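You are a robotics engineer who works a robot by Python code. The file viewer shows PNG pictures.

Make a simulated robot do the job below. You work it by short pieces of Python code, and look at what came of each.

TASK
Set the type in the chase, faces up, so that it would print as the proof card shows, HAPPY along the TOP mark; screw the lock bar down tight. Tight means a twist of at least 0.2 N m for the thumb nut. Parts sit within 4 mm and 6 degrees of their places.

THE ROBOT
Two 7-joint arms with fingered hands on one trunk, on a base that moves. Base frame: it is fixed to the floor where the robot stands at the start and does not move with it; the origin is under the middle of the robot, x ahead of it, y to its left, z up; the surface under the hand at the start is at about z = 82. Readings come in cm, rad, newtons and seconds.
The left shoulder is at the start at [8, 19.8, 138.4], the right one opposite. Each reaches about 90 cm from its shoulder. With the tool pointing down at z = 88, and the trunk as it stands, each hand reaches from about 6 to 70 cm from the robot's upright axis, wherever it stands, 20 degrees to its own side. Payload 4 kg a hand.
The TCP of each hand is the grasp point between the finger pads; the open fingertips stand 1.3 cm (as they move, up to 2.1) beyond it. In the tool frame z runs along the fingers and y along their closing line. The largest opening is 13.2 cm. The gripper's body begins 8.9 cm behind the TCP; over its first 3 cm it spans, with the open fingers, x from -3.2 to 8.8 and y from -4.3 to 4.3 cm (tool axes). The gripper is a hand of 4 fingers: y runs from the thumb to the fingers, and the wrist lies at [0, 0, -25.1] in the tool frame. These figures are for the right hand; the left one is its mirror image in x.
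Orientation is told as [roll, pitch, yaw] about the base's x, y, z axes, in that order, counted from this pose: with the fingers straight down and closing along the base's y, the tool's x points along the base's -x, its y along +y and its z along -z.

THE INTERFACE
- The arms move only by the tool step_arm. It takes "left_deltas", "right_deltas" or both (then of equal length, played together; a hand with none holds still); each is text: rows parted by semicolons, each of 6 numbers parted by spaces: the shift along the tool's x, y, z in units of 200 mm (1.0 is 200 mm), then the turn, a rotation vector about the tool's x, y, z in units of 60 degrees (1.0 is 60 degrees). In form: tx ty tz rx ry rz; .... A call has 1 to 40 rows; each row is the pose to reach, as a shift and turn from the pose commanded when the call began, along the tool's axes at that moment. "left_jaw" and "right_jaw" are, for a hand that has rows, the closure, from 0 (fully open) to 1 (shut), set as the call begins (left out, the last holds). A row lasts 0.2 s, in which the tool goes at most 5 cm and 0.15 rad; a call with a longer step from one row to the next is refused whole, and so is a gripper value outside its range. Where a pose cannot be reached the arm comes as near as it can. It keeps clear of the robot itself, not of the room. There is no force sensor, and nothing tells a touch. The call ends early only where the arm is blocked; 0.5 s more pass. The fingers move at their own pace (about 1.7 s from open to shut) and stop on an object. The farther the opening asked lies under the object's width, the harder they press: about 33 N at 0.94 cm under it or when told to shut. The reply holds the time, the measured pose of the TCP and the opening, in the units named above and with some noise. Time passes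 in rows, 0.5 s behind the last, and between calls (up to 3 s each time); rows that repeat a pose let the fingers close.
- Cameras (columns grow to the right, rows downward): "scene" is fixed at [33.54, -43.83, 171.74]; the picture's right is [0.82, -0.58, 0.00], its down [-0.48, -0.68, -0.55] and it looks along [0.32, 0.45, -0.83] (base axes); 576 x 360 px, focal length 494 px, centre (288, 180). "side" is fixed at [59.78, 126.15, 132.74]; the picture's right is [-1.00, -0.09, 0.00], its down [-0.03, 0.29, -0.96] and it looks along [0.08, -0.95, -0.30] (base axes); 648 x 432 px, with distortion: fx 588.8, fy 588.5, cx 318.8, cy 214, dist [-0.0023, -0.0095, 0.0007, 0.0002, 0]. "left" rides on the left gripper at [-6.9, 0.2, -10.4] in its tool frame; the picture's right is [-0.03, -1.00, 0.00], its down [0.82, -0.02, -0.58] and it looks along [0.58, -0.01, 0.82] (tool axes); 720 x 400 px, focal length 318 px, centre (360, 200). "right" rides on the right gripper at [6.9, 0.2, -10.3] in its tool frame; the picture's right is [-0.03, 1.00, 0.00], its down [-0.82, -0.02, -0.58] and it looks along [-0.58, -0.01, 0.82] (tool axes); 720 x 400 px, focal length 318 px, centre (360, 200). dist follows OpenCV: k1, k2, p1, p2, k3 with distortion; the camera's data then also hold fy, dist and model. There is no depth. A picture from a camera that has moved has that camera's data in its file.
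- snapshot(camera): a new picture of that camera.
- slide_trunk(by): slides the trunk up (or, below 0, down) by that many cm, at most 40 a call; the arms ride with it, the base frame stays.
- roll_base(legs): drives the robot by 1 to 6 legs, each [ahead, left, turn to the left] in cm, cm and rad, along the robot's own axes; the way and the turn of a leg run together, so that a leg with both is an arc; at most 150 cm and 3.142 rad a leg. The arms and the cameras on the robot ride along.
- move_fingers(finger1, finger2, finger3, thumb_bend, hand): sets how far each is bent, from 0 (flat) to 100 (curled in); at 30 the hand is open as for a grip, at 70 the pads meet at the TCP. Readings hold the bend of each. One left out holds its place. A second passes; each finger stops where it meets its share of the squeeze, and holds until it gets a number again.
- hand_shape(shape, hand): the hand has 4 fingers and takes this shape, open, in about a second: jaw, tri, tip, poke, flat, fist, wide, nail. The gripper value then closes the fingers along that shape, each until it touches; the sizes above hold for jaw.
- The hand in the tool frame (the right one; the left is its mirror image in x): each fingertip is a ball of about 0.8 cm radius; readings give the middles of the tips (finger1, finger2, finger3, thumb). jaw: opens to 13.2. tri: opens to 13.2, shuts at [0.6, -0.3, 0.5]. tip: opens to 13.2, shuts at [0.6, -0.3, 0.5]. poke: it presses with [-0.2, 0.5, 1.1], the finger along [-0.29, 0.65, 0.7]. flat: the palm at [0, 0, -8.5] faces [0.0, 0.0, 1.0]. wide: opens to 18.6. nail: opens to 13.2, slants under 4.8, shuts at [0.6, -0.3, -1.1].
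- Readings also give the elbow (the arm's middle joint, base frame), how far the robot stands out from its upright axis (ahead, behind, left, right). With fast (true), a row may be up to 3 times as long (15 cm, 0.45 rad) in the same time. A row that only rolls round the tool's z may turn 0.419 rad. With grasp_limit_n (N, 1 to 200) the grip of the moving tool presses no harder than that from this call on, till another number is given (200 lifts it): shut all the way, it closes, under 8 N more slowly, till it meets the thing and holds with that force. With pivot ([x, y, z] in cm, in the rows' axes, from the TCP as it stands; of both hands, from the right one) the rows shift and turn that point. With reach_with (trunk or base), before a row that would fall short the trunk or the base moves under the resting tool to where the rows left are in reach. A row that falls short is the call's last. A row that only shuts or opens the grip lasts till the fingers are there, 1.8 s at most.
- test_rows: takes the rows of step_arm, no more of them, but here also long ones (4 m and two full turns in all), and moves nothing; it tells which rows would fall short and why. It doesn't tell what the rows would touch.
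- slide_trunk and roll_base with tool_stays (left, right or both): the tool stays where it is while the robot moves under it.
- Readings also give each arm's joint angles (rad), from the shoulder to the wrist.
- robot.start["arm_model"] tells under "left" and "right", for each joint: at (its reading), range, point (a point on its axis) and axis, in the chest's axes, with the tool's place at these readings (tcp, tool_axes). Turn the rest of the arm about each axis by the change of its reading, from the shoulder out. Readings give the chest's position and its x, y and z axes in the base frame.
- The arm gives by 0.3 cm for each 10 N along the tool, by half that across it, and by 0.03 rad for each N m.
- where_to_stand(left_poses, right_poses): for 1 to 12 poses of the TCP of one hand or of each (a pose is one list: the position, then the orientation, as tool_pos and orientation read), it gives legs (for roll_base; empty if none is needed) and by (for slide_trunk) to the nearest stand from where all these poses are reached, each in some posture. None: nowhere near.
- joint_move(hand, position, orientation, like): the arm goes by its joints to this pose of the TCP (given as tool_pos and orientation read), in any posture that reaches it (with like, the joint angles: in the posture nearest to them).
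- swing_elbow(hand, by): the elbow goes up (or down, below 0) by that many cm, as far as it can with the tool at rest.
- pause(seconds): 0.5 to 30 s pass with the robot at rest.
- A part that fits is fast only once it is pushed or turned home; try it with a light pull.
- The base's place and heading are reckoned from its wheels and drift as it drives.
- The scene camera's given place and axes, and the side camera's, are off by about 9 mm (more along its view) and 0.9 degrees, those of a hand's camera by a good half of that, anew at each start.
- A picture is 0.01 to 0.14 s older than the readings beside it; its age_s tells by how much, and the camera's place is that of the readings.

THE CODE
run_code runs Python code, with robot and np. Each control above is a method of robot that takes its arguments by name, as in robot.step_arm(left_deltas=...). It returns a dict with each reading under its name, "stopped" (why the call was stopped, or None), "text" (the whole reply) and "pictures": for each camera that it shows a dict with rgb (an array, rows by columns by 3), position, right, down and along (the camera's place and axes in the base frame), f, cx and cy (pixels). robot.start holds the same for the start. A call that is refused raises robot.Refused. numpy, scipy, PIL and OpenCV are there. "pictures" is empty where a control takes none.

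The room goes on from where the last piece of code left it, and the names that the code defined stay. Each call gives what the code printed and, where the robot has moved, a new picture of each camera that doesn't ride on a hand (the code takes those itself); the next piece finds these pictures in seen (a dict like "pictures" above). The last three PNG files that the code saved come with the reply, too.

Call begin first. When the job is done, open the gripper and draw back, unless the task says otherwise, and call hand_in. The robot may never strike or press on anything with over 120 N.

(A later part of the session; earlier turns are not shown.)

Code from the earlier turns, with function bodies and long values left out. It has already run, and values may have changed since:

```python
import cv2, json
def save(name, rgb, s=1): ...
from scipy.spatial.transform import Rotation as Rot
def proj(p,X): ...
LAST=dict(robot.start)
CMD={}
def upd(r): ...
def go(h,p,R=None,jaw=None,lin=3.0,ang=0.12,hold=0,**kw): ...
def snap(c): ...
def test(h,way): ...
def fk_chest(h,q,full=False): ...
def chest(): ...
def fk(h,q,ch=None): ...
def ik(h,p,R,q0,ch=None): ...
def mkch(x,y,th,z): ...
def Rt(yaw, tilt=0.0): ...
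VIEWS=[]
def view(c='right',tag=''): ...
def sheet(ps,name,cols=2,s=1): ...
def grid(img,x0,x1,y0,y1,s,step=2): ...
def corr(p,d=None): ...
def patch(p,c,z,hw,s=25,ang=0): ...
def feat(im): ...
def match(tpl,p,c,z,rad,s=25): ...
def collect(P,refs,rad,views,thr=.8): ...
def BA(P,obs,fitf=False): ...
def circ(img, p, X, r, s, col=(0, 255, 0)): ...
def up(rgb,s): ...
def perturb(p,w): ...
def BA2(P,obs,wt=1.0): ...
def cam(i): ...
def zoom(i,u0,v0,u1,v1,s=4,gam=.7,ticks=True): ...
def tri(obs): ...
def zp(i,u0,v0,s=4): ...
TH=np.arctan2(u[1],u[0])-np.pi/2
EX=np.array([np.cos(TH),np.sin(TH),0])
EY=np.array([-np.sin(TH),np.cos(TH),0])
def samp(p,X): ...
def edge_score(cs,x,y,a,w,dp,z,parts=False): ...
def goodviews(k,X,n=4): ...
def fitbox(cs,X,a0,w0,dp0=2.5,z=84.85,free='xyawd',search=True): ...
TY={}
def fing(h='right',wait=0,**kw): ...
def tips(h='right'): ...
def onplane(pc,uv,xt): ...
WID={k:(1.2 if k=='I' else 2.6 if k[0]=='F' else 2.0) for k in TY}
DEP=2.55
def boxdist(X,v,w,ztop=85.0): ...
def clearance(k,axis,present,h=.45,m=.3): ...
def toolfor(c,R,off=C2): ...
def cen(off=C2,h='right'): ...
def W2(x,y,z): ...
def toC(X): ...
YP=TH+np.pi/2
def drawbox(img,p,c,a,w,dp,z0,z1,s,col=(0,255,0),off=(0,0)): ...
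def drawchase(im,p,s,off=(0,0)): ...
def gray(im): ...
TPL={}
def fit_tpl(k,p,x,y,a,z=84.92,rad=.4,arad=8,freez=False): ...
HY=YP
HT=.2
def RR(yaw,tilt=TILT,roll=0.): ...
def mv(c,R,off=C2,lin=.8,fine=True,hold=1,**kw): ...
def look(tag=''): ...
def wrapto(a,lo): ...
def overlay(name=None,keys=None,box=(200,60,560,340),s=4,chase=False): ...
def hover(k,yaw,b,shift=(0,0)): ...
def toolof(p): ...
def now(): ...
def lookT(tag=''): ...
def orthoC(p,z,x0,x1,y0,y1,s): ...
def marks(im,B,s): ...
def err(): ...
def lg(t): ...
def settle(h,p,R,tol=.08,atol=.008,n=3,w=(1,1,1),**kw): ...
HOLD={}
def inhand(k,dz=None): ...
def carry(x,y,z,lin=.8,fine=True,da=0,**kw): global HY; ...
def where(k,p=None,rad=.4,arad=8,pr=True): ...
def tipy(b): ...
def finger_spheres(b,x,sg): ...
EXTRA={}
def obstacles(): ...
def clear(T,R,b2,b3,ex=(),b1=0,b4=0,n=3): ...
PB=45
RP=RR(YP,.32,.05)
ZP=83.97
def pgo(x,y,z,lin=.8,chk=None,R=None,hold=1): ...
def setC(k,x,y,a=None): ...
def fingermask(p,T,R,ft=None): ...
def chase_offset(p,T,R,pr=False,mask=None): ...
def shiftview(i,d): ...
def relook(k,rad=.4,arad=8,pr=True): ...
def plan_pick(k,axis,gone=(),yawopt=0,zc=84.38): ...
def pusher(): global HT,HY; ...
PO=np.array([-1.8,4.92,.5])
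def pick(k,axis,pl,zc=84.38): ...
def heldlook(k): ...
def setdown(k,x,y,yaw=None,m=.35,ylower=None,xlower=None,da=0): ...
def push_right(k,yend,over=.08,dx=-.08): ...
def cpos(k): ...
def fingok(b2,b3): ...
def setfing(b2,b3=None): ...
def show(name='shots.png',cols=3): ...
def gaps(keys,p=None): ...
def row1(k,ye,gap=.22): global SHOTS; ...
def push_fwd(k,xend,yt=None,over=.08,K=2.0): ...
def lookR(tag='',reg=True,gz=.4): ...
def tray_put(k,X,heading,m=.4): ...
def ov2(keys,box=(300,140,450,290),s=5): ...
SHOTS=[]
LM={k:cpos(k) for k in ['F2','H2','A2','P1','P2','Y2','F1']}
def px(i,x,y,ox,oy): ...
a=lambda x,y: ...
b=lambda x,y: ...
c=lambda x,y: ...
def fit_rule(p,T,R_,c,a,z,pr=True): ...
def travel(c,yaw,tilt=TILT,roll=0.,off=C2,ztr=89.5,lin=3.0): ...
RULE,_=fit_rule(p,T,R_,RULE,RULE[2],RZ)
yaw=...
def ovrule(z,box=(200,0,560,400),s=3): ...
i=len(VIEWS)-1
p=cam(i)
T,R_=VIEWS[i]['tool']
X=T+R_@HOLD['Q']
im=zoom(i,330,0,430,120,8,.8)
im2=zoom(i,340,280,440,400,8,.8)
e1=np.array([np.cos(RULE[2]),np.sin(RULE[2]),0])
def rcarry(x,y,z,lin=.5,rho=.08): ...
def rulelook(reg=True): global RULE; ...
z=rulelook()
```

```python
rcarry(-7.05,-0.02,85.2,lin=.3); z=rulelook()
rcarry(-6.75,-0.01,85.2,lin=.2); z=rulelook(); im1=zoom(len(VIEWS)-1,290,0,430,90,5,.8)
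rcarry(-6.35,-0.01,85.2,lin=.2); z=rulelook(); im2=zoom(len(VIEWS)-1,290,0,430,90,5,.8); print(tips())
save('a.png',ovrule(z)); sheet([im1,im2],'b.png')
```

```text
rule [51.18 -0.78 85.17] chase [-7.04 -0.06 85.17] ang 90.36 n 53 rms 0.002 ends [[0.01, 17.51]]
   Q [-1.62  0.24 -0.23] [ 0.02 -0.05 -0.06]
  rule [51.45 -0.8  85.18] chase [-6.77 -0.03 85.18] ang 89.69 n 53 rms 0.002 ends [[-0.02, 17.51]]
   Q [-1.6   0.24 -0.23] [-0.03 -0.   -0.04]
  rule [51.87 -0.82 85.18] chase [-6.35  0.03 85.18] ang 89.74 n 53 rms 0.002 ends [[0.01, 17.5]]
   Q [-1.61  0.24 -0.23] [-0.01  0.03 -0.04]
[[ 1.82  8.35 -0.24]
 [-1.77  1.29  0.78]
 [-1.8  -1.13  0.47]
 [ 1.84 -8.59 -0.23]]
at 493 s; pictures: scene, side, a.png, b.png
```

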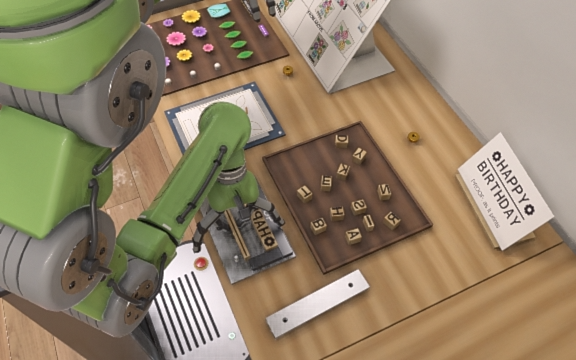

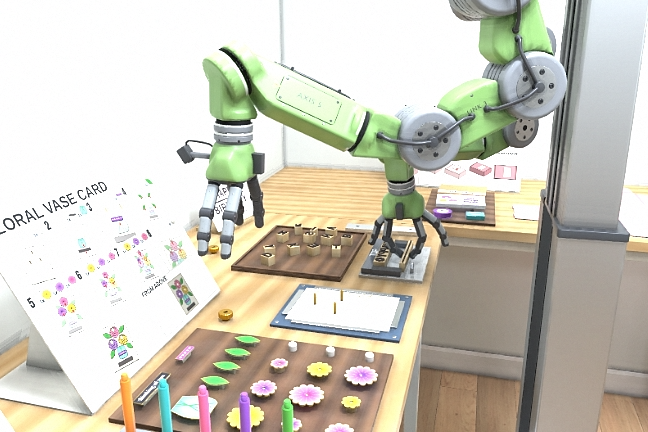

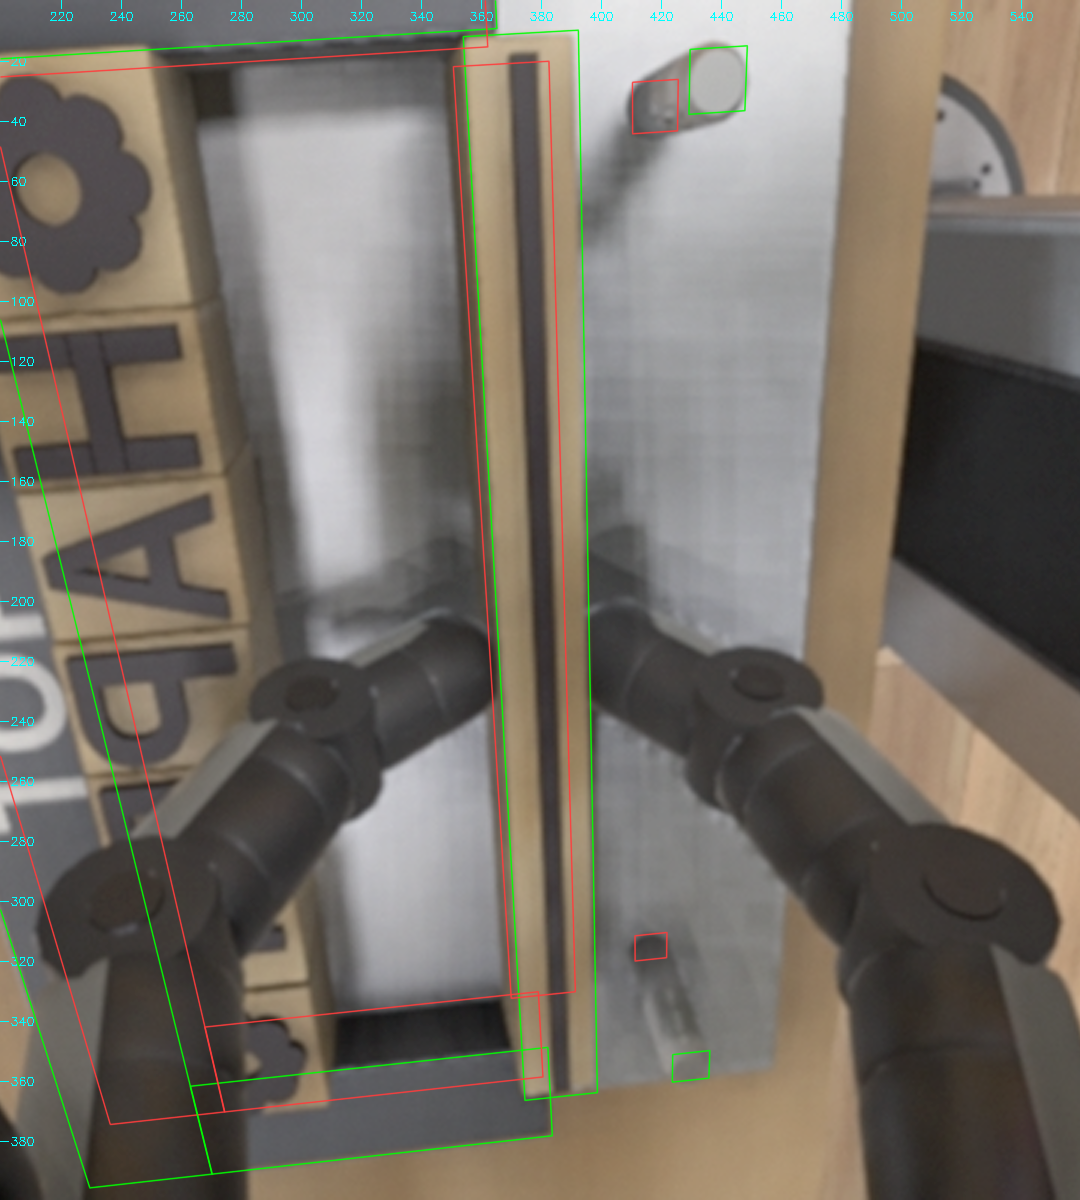

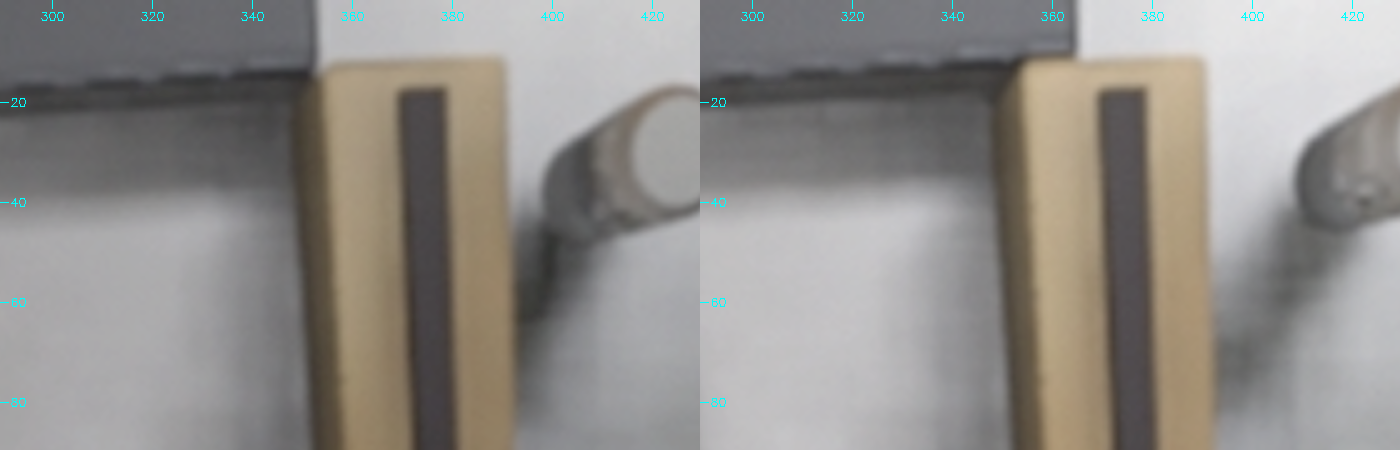

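```python
rcarry(-6.33,-0.0,85.0,lin=.2); z=rulelook()
fing(finger2=64.8,finger3=64.8,wait=.5); print(tips())
go('right',CMD['right'][0]+[0,0,3],CMD['right'][1],lin=.6,hold=1)
def rule_now(pr=True):
    global RULE
    p,(T,R_)=lookR('rule'); RULE,n=fit_rule(p,T,R_,RULE,RULE[2],84.95,pr); c=toC(np.array([*RULE[:2],0])); EXTRA['rule']=(RULE[0],RULE[1],RULE[2],15.2,1.2,84.98)
    return c[0],c[1],np.degrees(wrapto(RULE[2]-TH,-np.pi))-90,toC(T+R_@PO)
print(rule_now())
fing(finger1=0,thumb_bend=0,wait=2); print(tips()); pusher(); print(tips())
x,y,a,b=rule_now(); pgo(x-1.75,0,86.5,lin=1.5); x,y,a,b=rule_now(); pgo(x-1.75,0,ZP,chk=[]); x,y,a,b=rule_now(); print(b)
for xr in(-5.3,-4.4,-3.6):
    pgo(xr-.6-.76,0,ZP,lin=.3); RULE[:2]=W2(xr,y,0)[:2]; x,y,a,b=rule_now(); print(b)
    if abs(a)>2.5: break
save('a.png',VIEWS[-1]['rgb'],2)
```

```text
rule [51.89 -0.97 85.04] chase [-6.3  -0.11 85.04] ang 89.66 n 53 rms 0.002 ends [[-0.08, 17.51]]
   Q [-1.53  0.23 -0.21] [ 0.02 -0.03  0.11]
[[  1.82  10.02  -0.98]
 [ -1.74   1.81   0.86]
 [ -1.9   -1.51   0.54]
 [  1.79 -10.41  -1.39]]
  rule [51.87 -0.86 84.95] chase [-6.35 -0.01 84.95] ang 90.24 n 57 rms 0.004 ends [[0.07, 19.63], [0.1, 14.47]]
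(np.float64(-6.346287515522102), np.float64(-0.013259366562325488), np.float64(0.24344248366385557), array([-10.98332467,   0.15197463,  87.68372197]))
[[  1.83  10.49  -1.48]
 [ -1.78   1.76   0.55]
 [ -1.79  -1.77   0.51]
 [  1.69 -10.23  -1.22]]
[[  1.83  10.49  -1.48]
 [ -1.8    4.87   0.54]
 [ -1.77 -10.27  -1.26]
 [  1.78  -9.87  -0.94]]
  rule [51.86 -0.87 84.95] chase [-6.36 -0.02 84.95] ang 90.23 n 57 rms 0.003 ends [[0.03, 19.69], [-0.01, 14.45]]
  rule [51.84 -0.9  84.95] chase [-6.37 -0.05 84.95] ang 90.22 n 57 rms 0.004 ends [[0.02, 18.96], [-0.03, 14.9]]
  rule [52.07 -0.33 84.95] chase [-6.25  0.55 84.95] ang 90.37 n 57 rms 0.004 ends [[0.6, 17.2]]
[-8.00677745 -0.08714083 83.90787898]
  rule [52.84 -1.04 84.95] chase [-5.37 -0.01 84.95] ang 89.86 n 56 rms 0.004 ends [[-0.56, 12.52]]
[-6.76599928  0.0004449  83.97576062]
  rule [53.87 -1.22 84.95] chase [-4.32 -0.01 84.95] ang 91.16 n 50 rms 0.004 ends []
[-5.71075124  0.08337617 83.94121445]
  rule [54.5  -1.34 84.95] chase [-3.67 -0.02 84.95] ang 91.90 n 57 rms 0.003 ends []
[-5.06323981 -0.01379966 84.0511872 ]
at 510 s; pictures: scene, side, a.png
```

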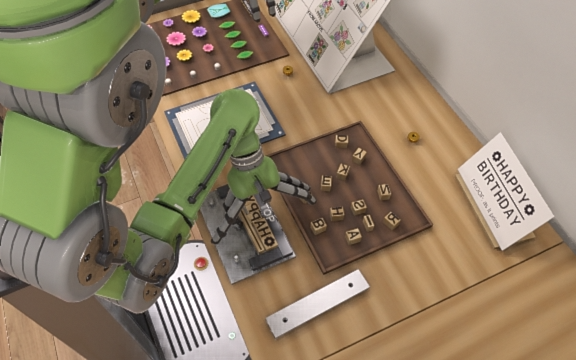

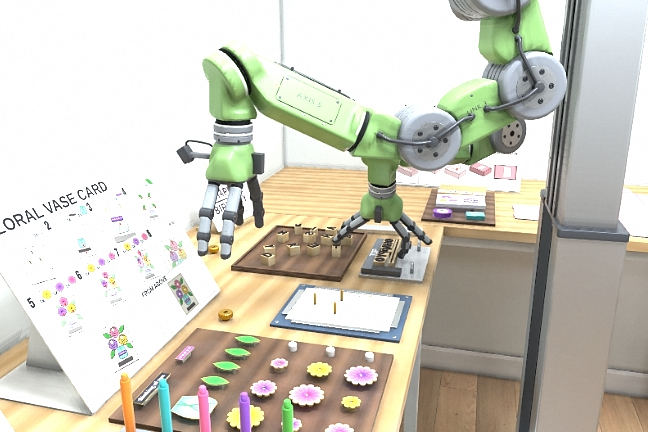

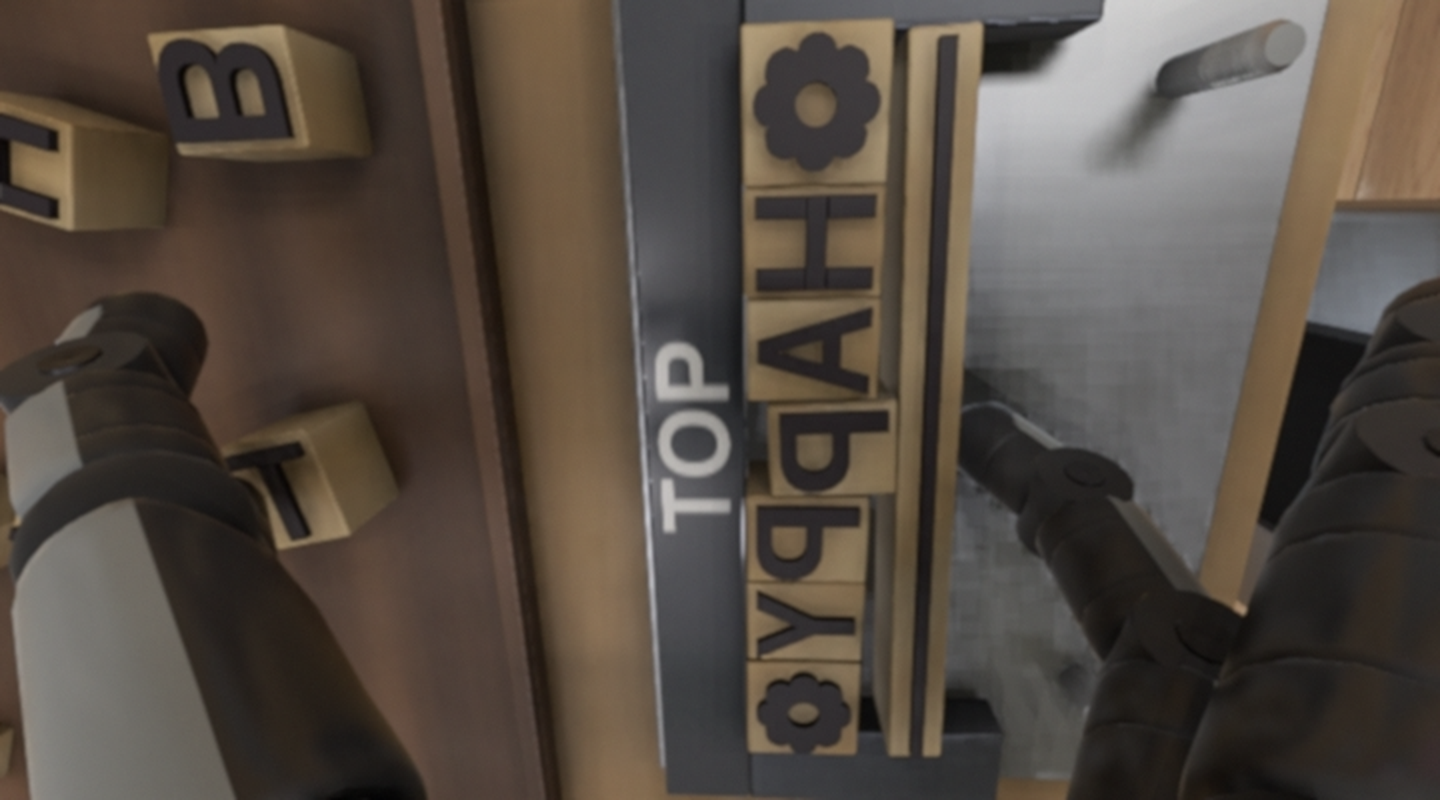

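```python
for i in range(len(VIEWS)-12,len(VIEWS)):
    u,s=fit_tpl('P1',cam(i),*W2(-1.5,-.08,0)[:2],TH,z=84.95,rad=.4,arad=0); print(i,VIEWS[i]['tag'],np.round(toC(np.array([u[0],u[1],0]))[:2],2),round(s,2))
LMs=dict(LM); LM.pop('P1')
pgo(-3.12-.6-.76+.1,0,ZP,lin=.2); RULE[:2]=W2(-3.13,0,0)[:2]; RULE[2]=TH+np.pi/2; x,y,a,b=rule_now(); print(b)
pgo(b[0]-.5,0,ZP); pgo(b[0]-.5,0,86.6,lin=1.5); pgo(-8,0,90,lin=2); x,y,a,b=rule_now(); p=cam(len(VIEWS)-1)
gaps(['F2','H2','A2','P1','P2','Y2','F1'],p); save('a.png',orthoC(p,84.87,-10,3,-11,11,60))
```

```text
197 held rule [-1.26 -0.07] 0.96
198 held rule [-1.26 -0.09] 0.95
199 held rule [-1.26 -0.08] 0.9
200 held rule [-1.23 -0.07] 0.76
201 held rule [-1.24 -0.07] 0.68
202 rule [-2.04 -0.04] 0.73
203 rule [-2.03 -0.03] 0.98
204 rule [-2.04 -0.03] 0.98
205 rule [-1.93 -0.03] 0.97
206 rule [-2.03 -0.02] 0.98
207 rule [-2.02 -0.01] 0.97
208 rule [-1.8  -0.05] 0.98
  rule [55.04 -1.42 84.95] chase [-3.13 -0.   84.95] ang 89.99 n 51 rms 0.005 ends []
[-4.37073097 -0.0405561  83.97041485]
  rule [55.07 -1.36 84.95] chase [-3.11  0.07 84.95] ang 89.99 n 57 rms 0.003 ends [[-0.09, 21.58], [0.07, 18.04]]
F2 -1.26 -6.38 0.3 (0.99)  | H2 -1.25 -4.07 1.0 (0.98)  | A2 -1.25 -2.09 0.2 (0.98)  | P1 -1.25 -0.09 0.5 (0.98)  | P2 -1.24 1.97 0.5 (0.99)  | Y2 -1.25 3.95 0.4 (0.98)  | F1 -1.26 6.27 0.3 (0.97)
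at 514 s; pictures: scene, side, a.png
```

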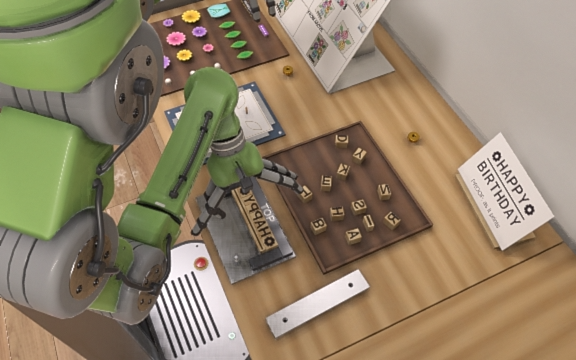

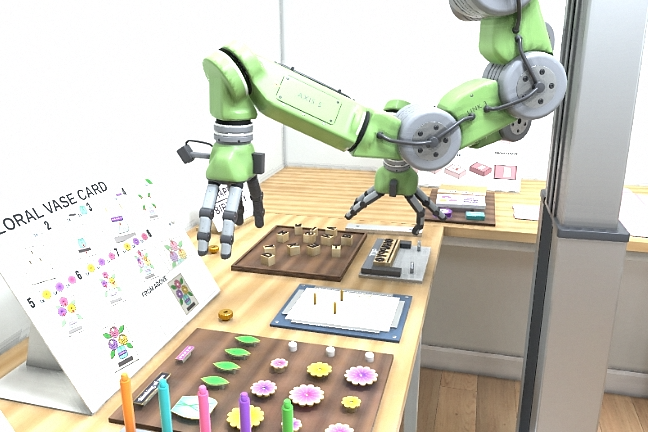

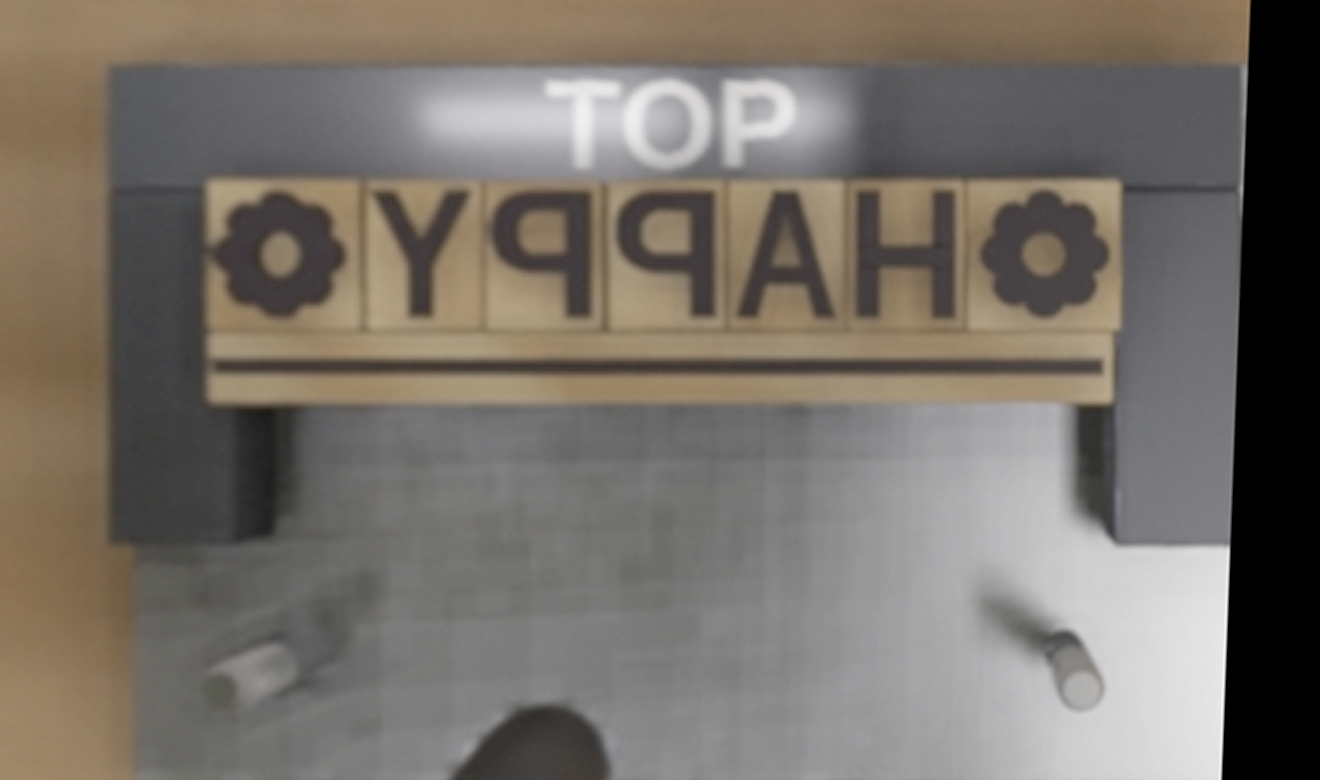

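```python
LM={k:cpos(k) for k in ['F2','H2','A2','P1','P2','Y2','F1']}
RULE=np.array([*W2(-3.12,.02,0)[:2],TH+np.pi/2]); EXTRA['rule']=(RULE[0],RULE[1],RULE[2],15.2,1.2,84.95)
for k in ['B','I','R','T','H1','D','A1','Y1']: print(k,plan_pick(k,'d'),'\n      ',plan_pick(k,'w'),plan_pick(k,'w',yawopt=1))
print('B w/o H1',plan_pick('B','d',gone=['H1']))
R=RR(YP); Q=np.array([-1.7,0,0])
for x,y in [(-8.0,-5.2),(-8.1,-5.2),(-8.1,5.1),(-8.1,4.4)]: print(x,y,clear(toolfor(W2(x,y,84.97),R,Q),R,60.3,60.3,ex=['plate']))
for y in(-5.2,-3.2,4.4,5.1): print('push',y,[clear(toolfor(W2(x,y,ZP),RP,PO),RP,PB,0,ex=['plate'],n=1) for x in(-10.4,-9,-8,-7)])
RL=RR(YP,0.0,.05)
print('left',[clear(toolfor(W2(-5.1,y,ZP),RL,PO),RL,PB,0,ex=['plate'],n=2) for y in(0,3,5)])
```

```text
B (0.04, {'yaw': np.float64(-1.738), 'b': 60.3, 'm': 0.3, 'sx': -0.3, 'sy': -0.1, 'cl': (0.09, 'H1')}) 
       (0.3, {'yaw': np.float64(2.975), 'b': 61.4, 'm': 0.4, 'sx': 0, 'sy': 0, 'cl': (1.75, 'T')}) (0.3, {'yaw': np.float64(-0.167), 'b': 61.4, 'm': 0.4, 'sx': 0, 'sy': 0, 'cl': (1.79, 'T')})
I (-0.68, {'yaw': np.float64(2.802), 'b': 60.3, 'm': 0.3, 'sx': 0, 'sy': 0.1, 'cl': (-0.68, 'S')}) 
       (0.11, {'yaw': np.float64(1.231), 'b': 65.1, 'm': 0.2, 'sx': -0.3, 'sy': 0, 'cl': (0.16, 'R')}) (-0.05, {'yaw': np.float64(4.373), 'b': 64.5, 'm': 0.3, 'sx': 0, 'sy': -0.1, 'cl': (-0.05, 'R')})
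R (0.3, {'yaw': np.float64(3.265), 'b': 59.7, 'm': 0.4, 'sx': 0, 'sy': 0, 'cl': (1.23, 'S')}) 
       (0.3, {'yaw': np.float64(1.694), 'b': 61.4, 'm': 0.4, 'sx': 0, 'sy': 0, 'cl': (0.46, 'I')}) (0.3, {'yaw': np.float64(-1.448), 'b': 61.4, 'm': 0.4, 'sx': 0, 'sy': 0, 'cl': (1.02, 'I')})
T (0.3, {'yaw': np.float64(0.039), 'b': 59.7, 'm': 0.4, 'sx': 0, 'sy': 0, 'cl': (1.62, 'H1')}) 
       (0.07, {'yaw': np.float64(-1.532), 'b': 62.0, 'm': 0.3, 'sx': 0.3, 'sy': -0.1, 'cl': (0.12, 'E')}) (0.28, {'yaw': np.float64(1.61), 'b': 61.4, 'm': 0.4, 'sx': -0.15, 'sy': 0.1, 'cl': (0.3, 'E')})
H1 (-0.31, {'yaw': np.float64(1.066), 'b': 60.3, 'm': 0.3, 'sx': 0.15, 'sy': 0.1, 'cl': (-0.29, 'S')}) 
       (0.3, {'yaw': np.float64(-0.505), 'b': 61.4, 'm': 0.4, 'sx': 0, 'sy': 0, 'cl': (0.48, 'A1')}) (0.3, {'yaw': np.float64(2.637), 'b': 61.4, 'm': 0.4, 'sx': 0, 'sy': 0, 'cl': (0.87, 'A1')})
D (0.3, {'yaw': np.float64(4.073), 'b': 59.7, 'm': 0.4, 'sx': 0, 'sy': 0, 'cl': (1.33, 'Y1')}) 
       (0.3, {'yaw': np.float64(2.503), 'b': 61.4, 'm': 0.4, 'sx': 0, 'sy': 0, 'cl': (1.82, 'Y1')}) (0.3, {'yaw': np.float64(-0.639), 'b': 61.4, 'm': 0.4, 'sx': 0, 'sy': 0, 'cl': (1.05, 'E')})
A1 (-0.02, {'yaw': np.float64(1.263), 'b': 61.0, 'm': 0.2, 'sx': 0.3, 'sy': 0, 'cl': (0.03, 'I')}) 
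       (0.3, {'yaw': np.float64(-0.308), 'b': 61.4, 'm': 0.4, 'sx': 0, 'sy': 0, 'cl': (0.39, 'H1')}) (0.3, {'yaw': np.float64(2.834), 'b': 61.4, 'm': 0.4, 'sx': 0, 'sy': 0.1, 'cl': (0.34, 'H1')})
Y1 (0.18, {'yaw': np.float64(-1.22), 'b': 59.7, 'm': 0.4, 'sx': -0.3, 'sy': 0.1, 'cl': (0.23, 'K')}) 
       (0.3, {'yaw': np.float64(3.493), 'b': 61.4, 'm': 0.4, 'sx': 0, 'sy': 0, 'cl': (0.57, 'D')}) (0.26, {'yaw': np.float64(0.351), 'b': 61.4, 'm': 0.4, 'sx': 0.3, 'sy': 0, 'cl': (0.33, 'D')})
B w/o H1 (0.3, {'yaw': np.float64(-1.738), 'b': 59.7, 'm': 0.4, 'sx': 0, 'sy': 0, 'cl': (1.02, 'H2')})
-8.0 -5.2 [(0.08, 'rule'), (0.83, 'F2'), (0.85, 'H2')]
-8.1 -5.2 [(0.12, 'rule'), (0.91, 'F2'), (0.93, 'H2')]
-8.1 5.1 [(0.12, 'rule'), (0.91, 'F1'), (0.97, 'Y2')]
-8.1 4.4 [(0.12, 'rule'), (0.91, 'Y2'), (0.93, 'F1')]
push -5.2 [[(1.42, 'studR')], [(0.71, 'studR')], [(0.7, 'studR')], [(1.02, 'B')]]
push -3.2 [[(2.5, 'topwall')], [(2.29, 'B')], [(1.81, 'B')], [(1.65, 'B')]]
push 4.4 [[(2.02, 'studL')], [(1.26, 'studL')], [(0.8, 'studL')], [(0.74, 'studL')]]
push 5.1 [[(1.49, 'studL')], [(0.73, 'studL')], [(0.15, 'studL')], [(0.06, 'studL')]]
left [[(0.54, 'rule'), (0.6, 'T')], [(0.54, 'rule'), (0.62, 'T')], [(0.54, 'rule'), (0.6, 'T')]]
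at 514 s; pictures: none, as the robot has not moved
```

```python
RL=RR(YP,-.1,.09)
def push(k,dirn,end,over=.08,K=2.0,lat=0.,maxstep=.65):
    global HY,HT
    setfing(PB,0); R=RL if dirn=='left' else RP
    u={'fwd':np.array([1.,0]),'right':np.array([0,-1.]),'left':np.array([0,1.])}[dirn]; v=np.array([-u[1],u[0]]); hu=(DEP if dirn=='fwd' else WID[k])/2
    send=end*(u.sum())
    P_=lambda q,z,**kw:pgo(q[0],q[1],z,R=R,**kw)
    c=np.array(cpos(k)); tl=-.1 if dirn=='left' else .32
    if abs(HY-YP)>.3: travel(W2(*(c-(hu+1.1)*u),87.2),YP,tilt=tl,roll=.05,off=PO,ztr=87.2)
    HY,HT=YP,tl
    P_(c-(hu+1.1)*u,86.5,lin=1.5); (x,y,a,s),b=relook(k,pr=False); c=np.array([x,y])
    q=lambda gap:c-(hu+.76+gap)*u+(lat-np.radians(a)*(hu+.5))*v
    P_(q(.35),86.3); P_(q(.35),ZP,chk=[]); (x,y,a,s),b=relook(k); c=np.array([x,y])
    b=q(0); P_(b,ZP,lin=.3); sb=send-hu-.76+over
    for i in range(12):
        rem=sb-b[:2]@u
        if rem<.04: break
        ds=rem if rem<maxstep+.15 else min(maxstep,rem/2); phi=np.clip(K*np.radians(a),-.2,.2)
        P_(b[:2]+ds*u+ds*phi*v,ZP,lin=.3); c=c+min(ds,send-c@u)*u; setC(k,*c); (x,y,a,s),b=relook(k); c=np.array([x,y])
        if s<.8 or abs(a)>12 or (b[:2]-c)@u+hu+.76>.32: raise RuntimeError('push went wrong')
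        if ds==rem: break
    SHOTS.append(overlay(None,[k],(350,110,580,290),3,chase=True))
    bb=b[:2]-.45*u-(.05*np.array([1,0]) if dirn!='fwd' else 0); P_(bb,ZP); P_(bb,86.6,lin=1.5); return relook(k)[0]
X2=-3.72-DEP/2
SHOTS=[]; k='B'; pl=plan_pick(k,'w',yawopt=1)[1]; print(pl); pick(k,'w',pl)
setdown(k,X2-.2,-4.2,yaw=TH+np.pi); show()
```

```text
{'yaw': np.float64(-0.167), 'b': 61.4, 'm': 0.4, 'sx': 0, 'sy': 0, 'cl': (1.79, 'T')}
  pick B pic offset [-0.   -0.04] dang -0.2 sc 0.93 hand err [ 0.07 -0.07] z 86.51
  pick B pic offset [0.05 0.02] dang 0.0 sc 0.92 hand err [-0.01  0.  ] z 86.31
  pick B pic offset [-0.04 -0.08] dang 0.1 sc 0.93 hand err [ 0.09 -0.03] z 84.40
  closed [[-1.8, 1.61, 0.65], [-1.81, -1.54, 0.62]] dz 0.52
inhand B Q [-1.8   0.04 -0.03] da 179.9 score 0.919 at [ 9.16 -6.83 88.62] -179.7
  clearance at set-down [(0.54, 'wallR'), (0.56, 'rule'), (1.05, 'F1')]
  held B [-4.91 -4.06 88.25] ang -0.8 sc 0.95 err [0.28 0.12 0.11]
  held B [-5.27 -4.2  87.56] ang -0.2 sc 0.95 err [-0.08 -0.01  0.14]
  held B [-5.2  -4.19 85.39] ang -0.2 sc 0.95 err [-0.01  0.   -0.03]
  held B [-5.22 -4.22 84.95] ang 0.5 sc 0.95 err [-0.03 -0.01 -0.06]
  B at x -5.14 y -4.22 ang -0.2 score 0.97
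at 538 s; pictures: scene, side, shots.png
```

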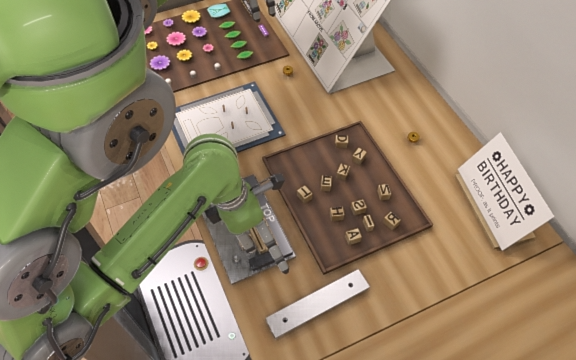

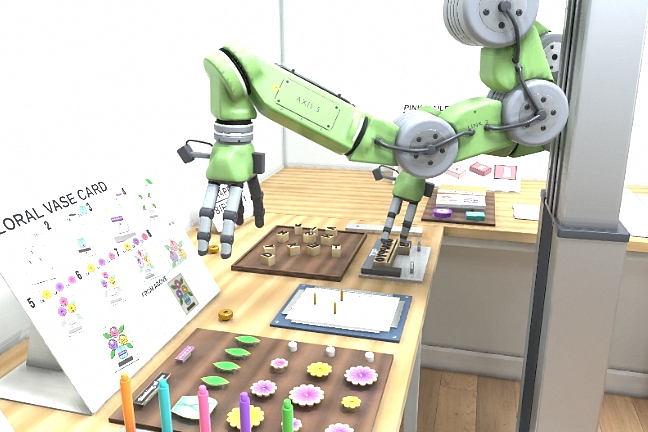

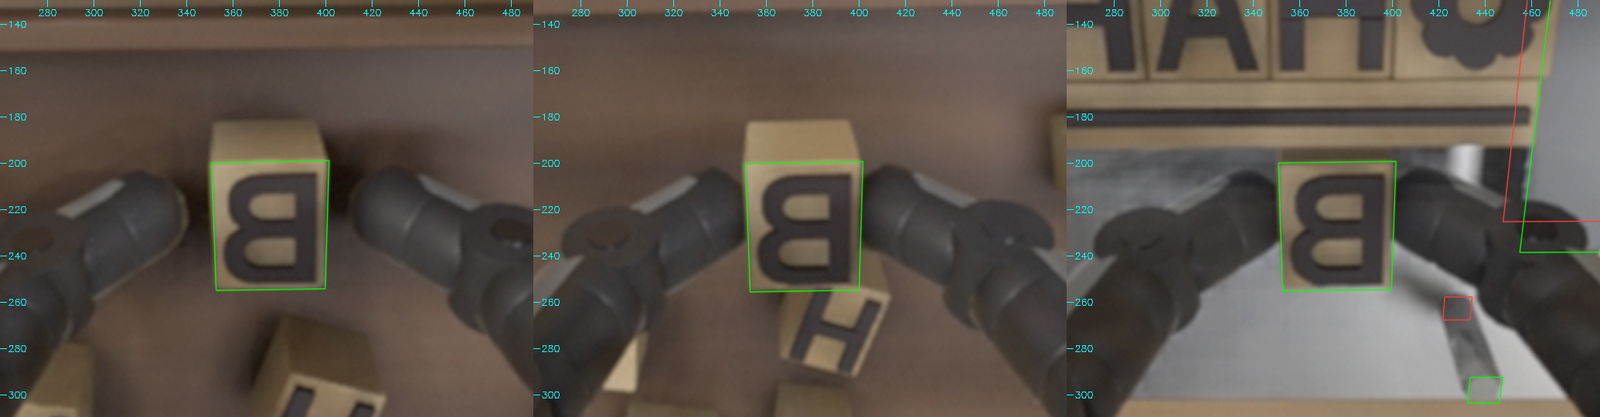

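```python
SHOTS=[]
push('B','fwd',X2); push('B','right',-6.70); show()
```

```text
B x -5.20 y -4.21 ang 0.4 sc 0.96 | ball [-7.6  -4.24 83.95] err [-0.07 -0.   -0.05]
  B x -4.98 y -4.20 ang -1.1 sc 0.95 | ball [-6.92 -4.24 83.99] err [ 0.03 -0.03  0.06]
  B x -4.97 y -4.22 ang -0.9 sc 0.96 | ball [-7.39 -4.15 86.57] err [-0.03  0.08 -0.07]
  B x -5.00 y -4.21 ang -0.6 sc 0.95 | ball [-5.03 -2.1  83.96] err [-0.08 -0.01 -0.02]
  B x -5.01 y -4.79 ang -1.3 sc 0.92 | ball [-4.98 -3.05 83.94] err [ 0.02  0.03 -0.1 ]
  B x -5.01 y -5.45 ang -1.2 sc 0.94 | ball [-4.99 -3.71 84.05] err [ 0.02 -0.02  0.15]
  B x -5.08 y -6.18 ang -3.3 sc 0.93 | ball [-5.04 -4.45 83.91] err [-0.02 -0.06 -0.08]
  B x -5.09 y -6.68 ang -0.9 sc 0.92 | ball [-5.11 -4.96 83.93] err [-0.01  0.05 -0.05]
  B x -5.06 y -6.70 ang -0.5 sc 0.97 | ball [-5.18 -4.54 86.67] err [-0.02 -0.04  0.12]
at 560 s; pictures: scene, side, shots.png
```

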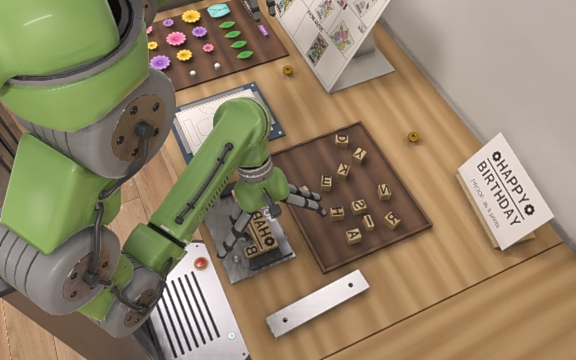

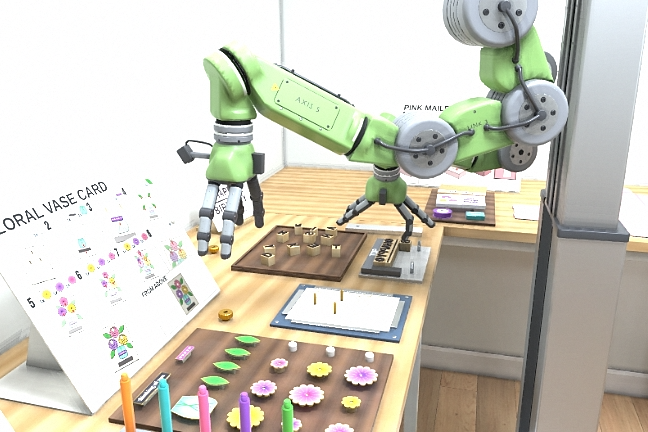

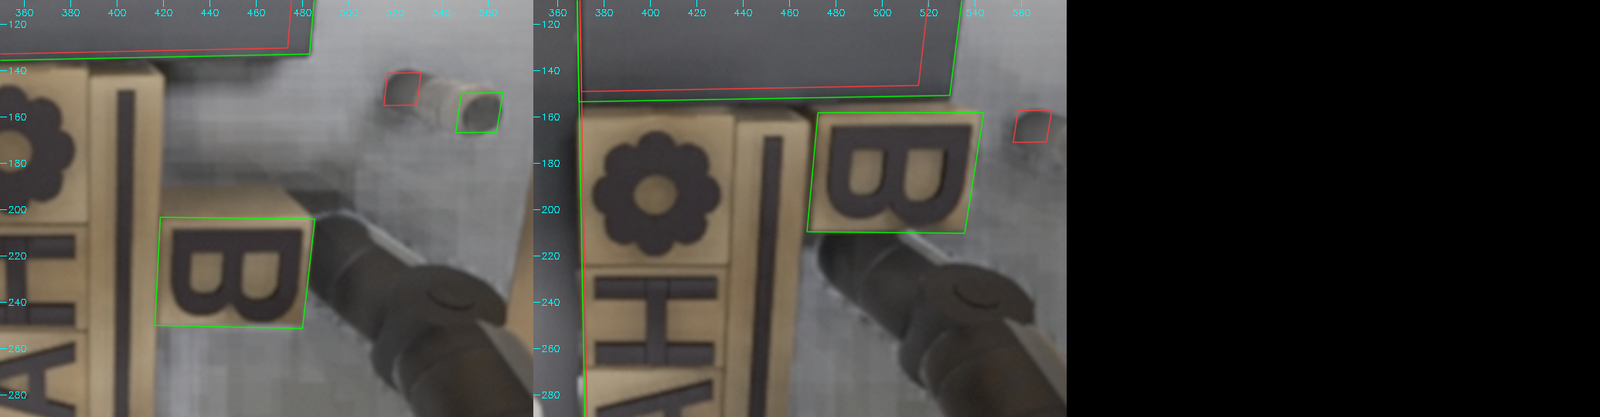

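```python
SHOTS=[]; k='R'; pl=plan_pick(k,'d')[1]; print(pl); pick(k,'d',pl); tray_put(k,(74.0,3.0),TH)
k='I'; pls=[plan_pick(k,'w',yawopt=o) for o in(0,1)]; print(pls); show()
```

```text
{'yaw': np.float64(3.265), 'b': 59.7, 'm': 0.4, 'sx': 0, 'sy': 0, 'cl': (1.23, 'S')}
  pick R pic offset [-0.11 -0.04] dang -0.2 sc 0.96 hand err [ 0.06 -0.07] z 86.47
  pick R pic offset [0.01 0.03] dang -0.5 sc 0.96 hand err [ 0.   -0.05] z 86.28
  pick R pic offset [-0.06 -0.03] dang -0.6 sc 0.96 hand err [-0.07  0.09] z 84.45
  closed [[-1.79, 1.74, 0.44], [-1.79, -1.92, 0.58]] dz 0.47
inhand R Q [-1.79 -0.02  0.03] da -89.9 score 0.95 at [ 22.95 -12.1   88.57] 107.7
  clearance [(1.11, 'Y1'), (2.73, 'D'), (2.89, 'topwall')]
  put R [73.96  2.88 -0.18]
[(0.3, {'yaw': np.float64(1.231), 'b': 63.9, 'm': 0.4, 'sx': 0, 'sy': 0, 'cl': (0.34, 'A1')}), (0.26, {'yaw': np.float64(4.373), 'b': 63.9, 'm': 0.4, 'sx': 0.3, 'sy': 0, 'cl': (0.32, 'A1')})]
at 585 s; pictures: scene, side, shots.png
```

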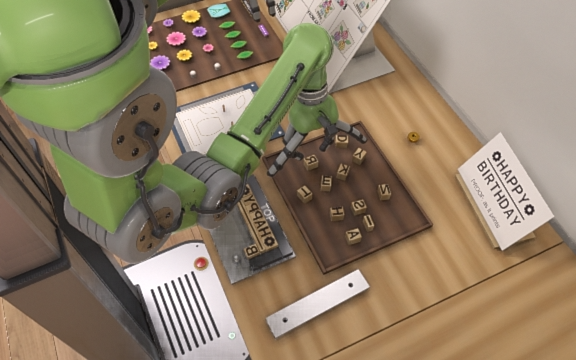

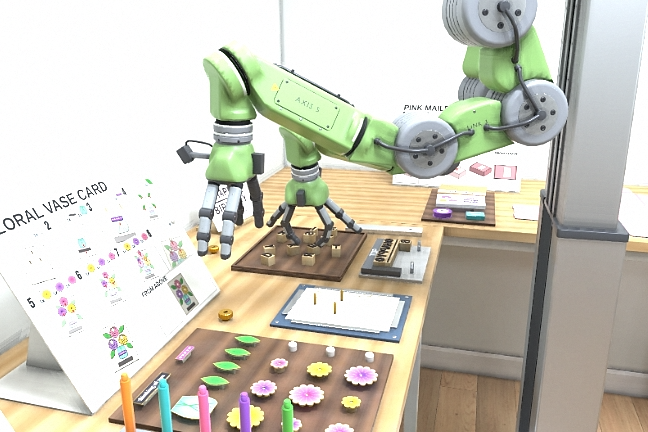

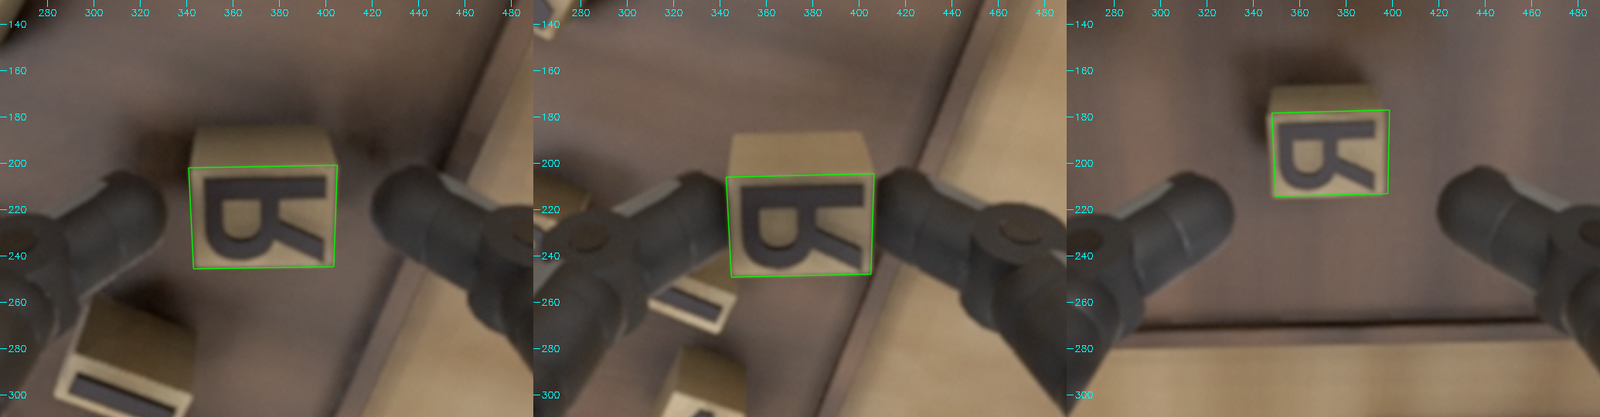

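```python
SHOTS=[]; k='I'; TY[k][2]+=np.pi; TPL[k]=TPL[k][::-1,::-1].copy()
pl=plan_pick(k,'w',yawopt=1)[1]; print(pl); pick(k,'w',pl)
setdown(k,X2-.17,-1.6,yaw=TH+np.pi); show()
```

```text
{'yaw': np.float64(1.231), 'b': 63.9, 'm': 0.4, 'sx': 0, 'sy': 0, 'cl': (0.34, 'A1')}
  pick I pic offset [-0.05  0.01] dang 0.5 sc 0.99 hand err [ 0.22 -0.02] z 86.51
  pick I pic offset [-0.16 -0.12] dang 0.1 sc 0.98 hand err [0.02 0.04] z 86.23
  pick I pic offset [-0.07 -0.05] dang 0.1 sc 0.98 hand err [-0.1   0.07] z 84.43
  closed [[-1.88, 1.29, 0.53], [-1.73, -1.16, 0.58]] dz 0.49
inhand I Q [-1.56  0.04  0.05] da -179.5 score 0.978 at [ 18.6  -10.45  88.56] -98.8
  clearance at set-down [(0.24, 'B'), (0.77, 'rule'), (1.34, 'F1')]
  held I [-4.99 -1.61 88.18] ang -0.0 sc 0.97 err [ 0.23 -0.   -0.06]
  held I [-5.2  -1.56 87.48] ang -0.1 sc 0.97 err [-0.04  0.03 -0.04]
  held I [-5.24 -1.55 85.38] ang -0.1 sc 0.97 err [-0.08  0.04 -0.06]
  held I [-5.17 -1.6  85.01] ang -0.2 sc 0.97 err [ 0.   -0.01  0.09]
  I at x -5.23 y -1.56 ang -0.7 score 0.98
at 603 s; pictures: scene, side, shots.png
```

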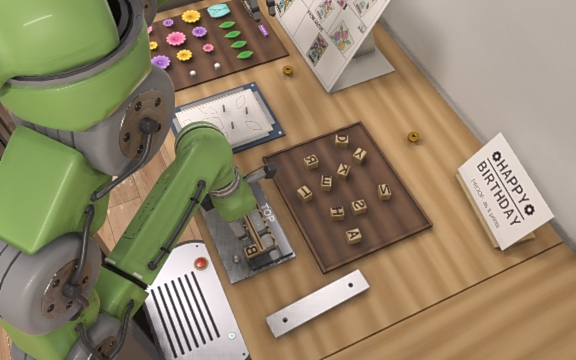

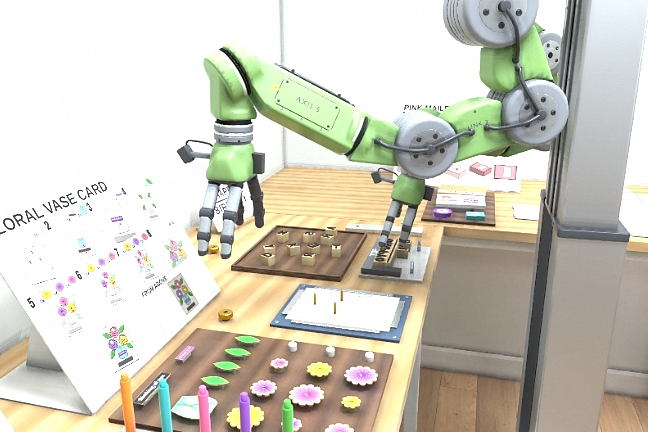

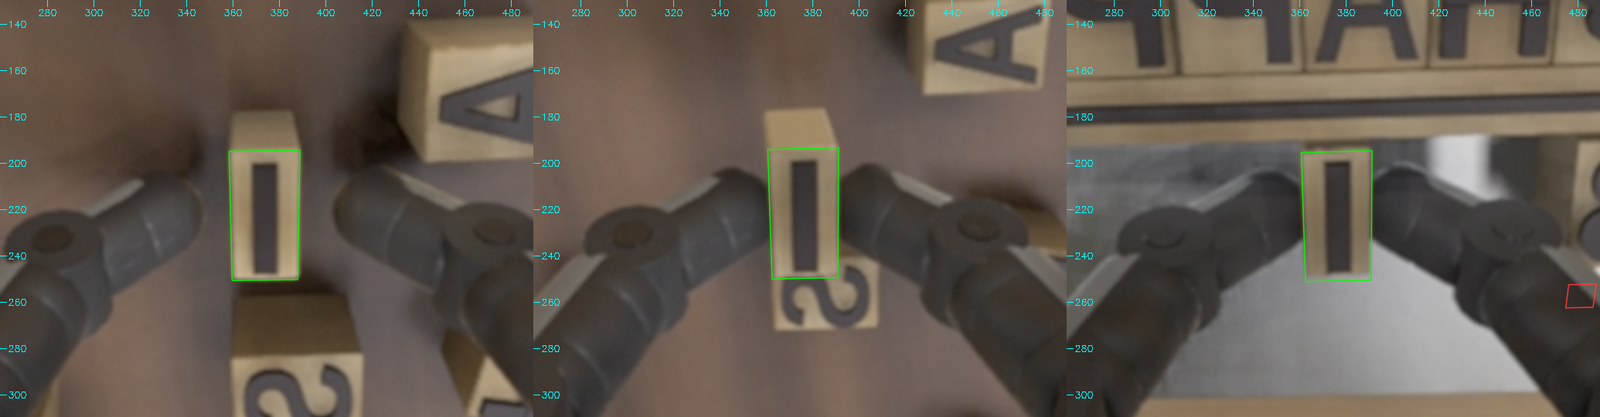

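```python
SHOTS=[]; ZP=83.92
push('I','right',-5.10,maxstep=.55,K=2.0); ZP=83.95; push('I','fwd',X2,K=1); show()
```

```text
I x -5.26 y -1.57 ang 0.2 sc 0.93 | ball [-5.19  0.18 83.89] err [ 0.08  0.03 -0.02]
  I x -5.27 y -2.08 ang -1.3 sc 0.89 | ball [-5.3  -0.76 83.84] err [-0.05 -0.01 -0.18]
  I x -5.25 y -2.64 ang -1.9 sc 0.88 | ball [-5.32 -1.3  83.94] err [0.01 0.01 0.01]
  I x -5.34 y -3.16 ang -1.2 sc 0.88 | ball [-5.4  -1.84 84.01] err [-0.04  0.02  0.19]
  I x -5.21 y -3.75 ang 4.8 sc 0.91 | ball [-5.37 -2.42 83.92] err [ 0.06 -0.03 -0.01]
  I x -5.21 y -4.24 ang 3.0 sc 0.91 | ball [-5.3  -2.93 83.9 ] err [-0.02  0.06 -0.07]
  I x -5.21 y -4.77 ang 1.2 sc 0.92 | ball [-5.26 -3.45 83.9 ] err [-0.01 -0.08  0.  ]
  I x -5.17 y -5.06 ang 1.9 sc 0.93 | ball [-5.26 -3.74 83.88] err [-0.02  0.09 -0.03]
  I x -5.12 y -5.06 ang 1.5 sc 0.96 | ball [-5.21 -3.3  86.66] err [ 0.11 -0.01  0.11]
  I x -5.16 y -5.06 ang 1.9 sc 0.95 | ball [-7.56 -5.16 83.93] err [-0.05 -0.05  0.  ]
  I x -5.02 y -5.07 ang 0.1 sc 0.94 | ball [-6.97 -5.1  83.95] err [-0.02  0.03  0.03]
  I x -4.96 y -5.08 ang 0.0 sc 0.96 | ball [-7.36 -5.14 86.53] err [ 0.06 -0.02 -0.14]
at 627 s; pictures: scene, side, shots.png
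```

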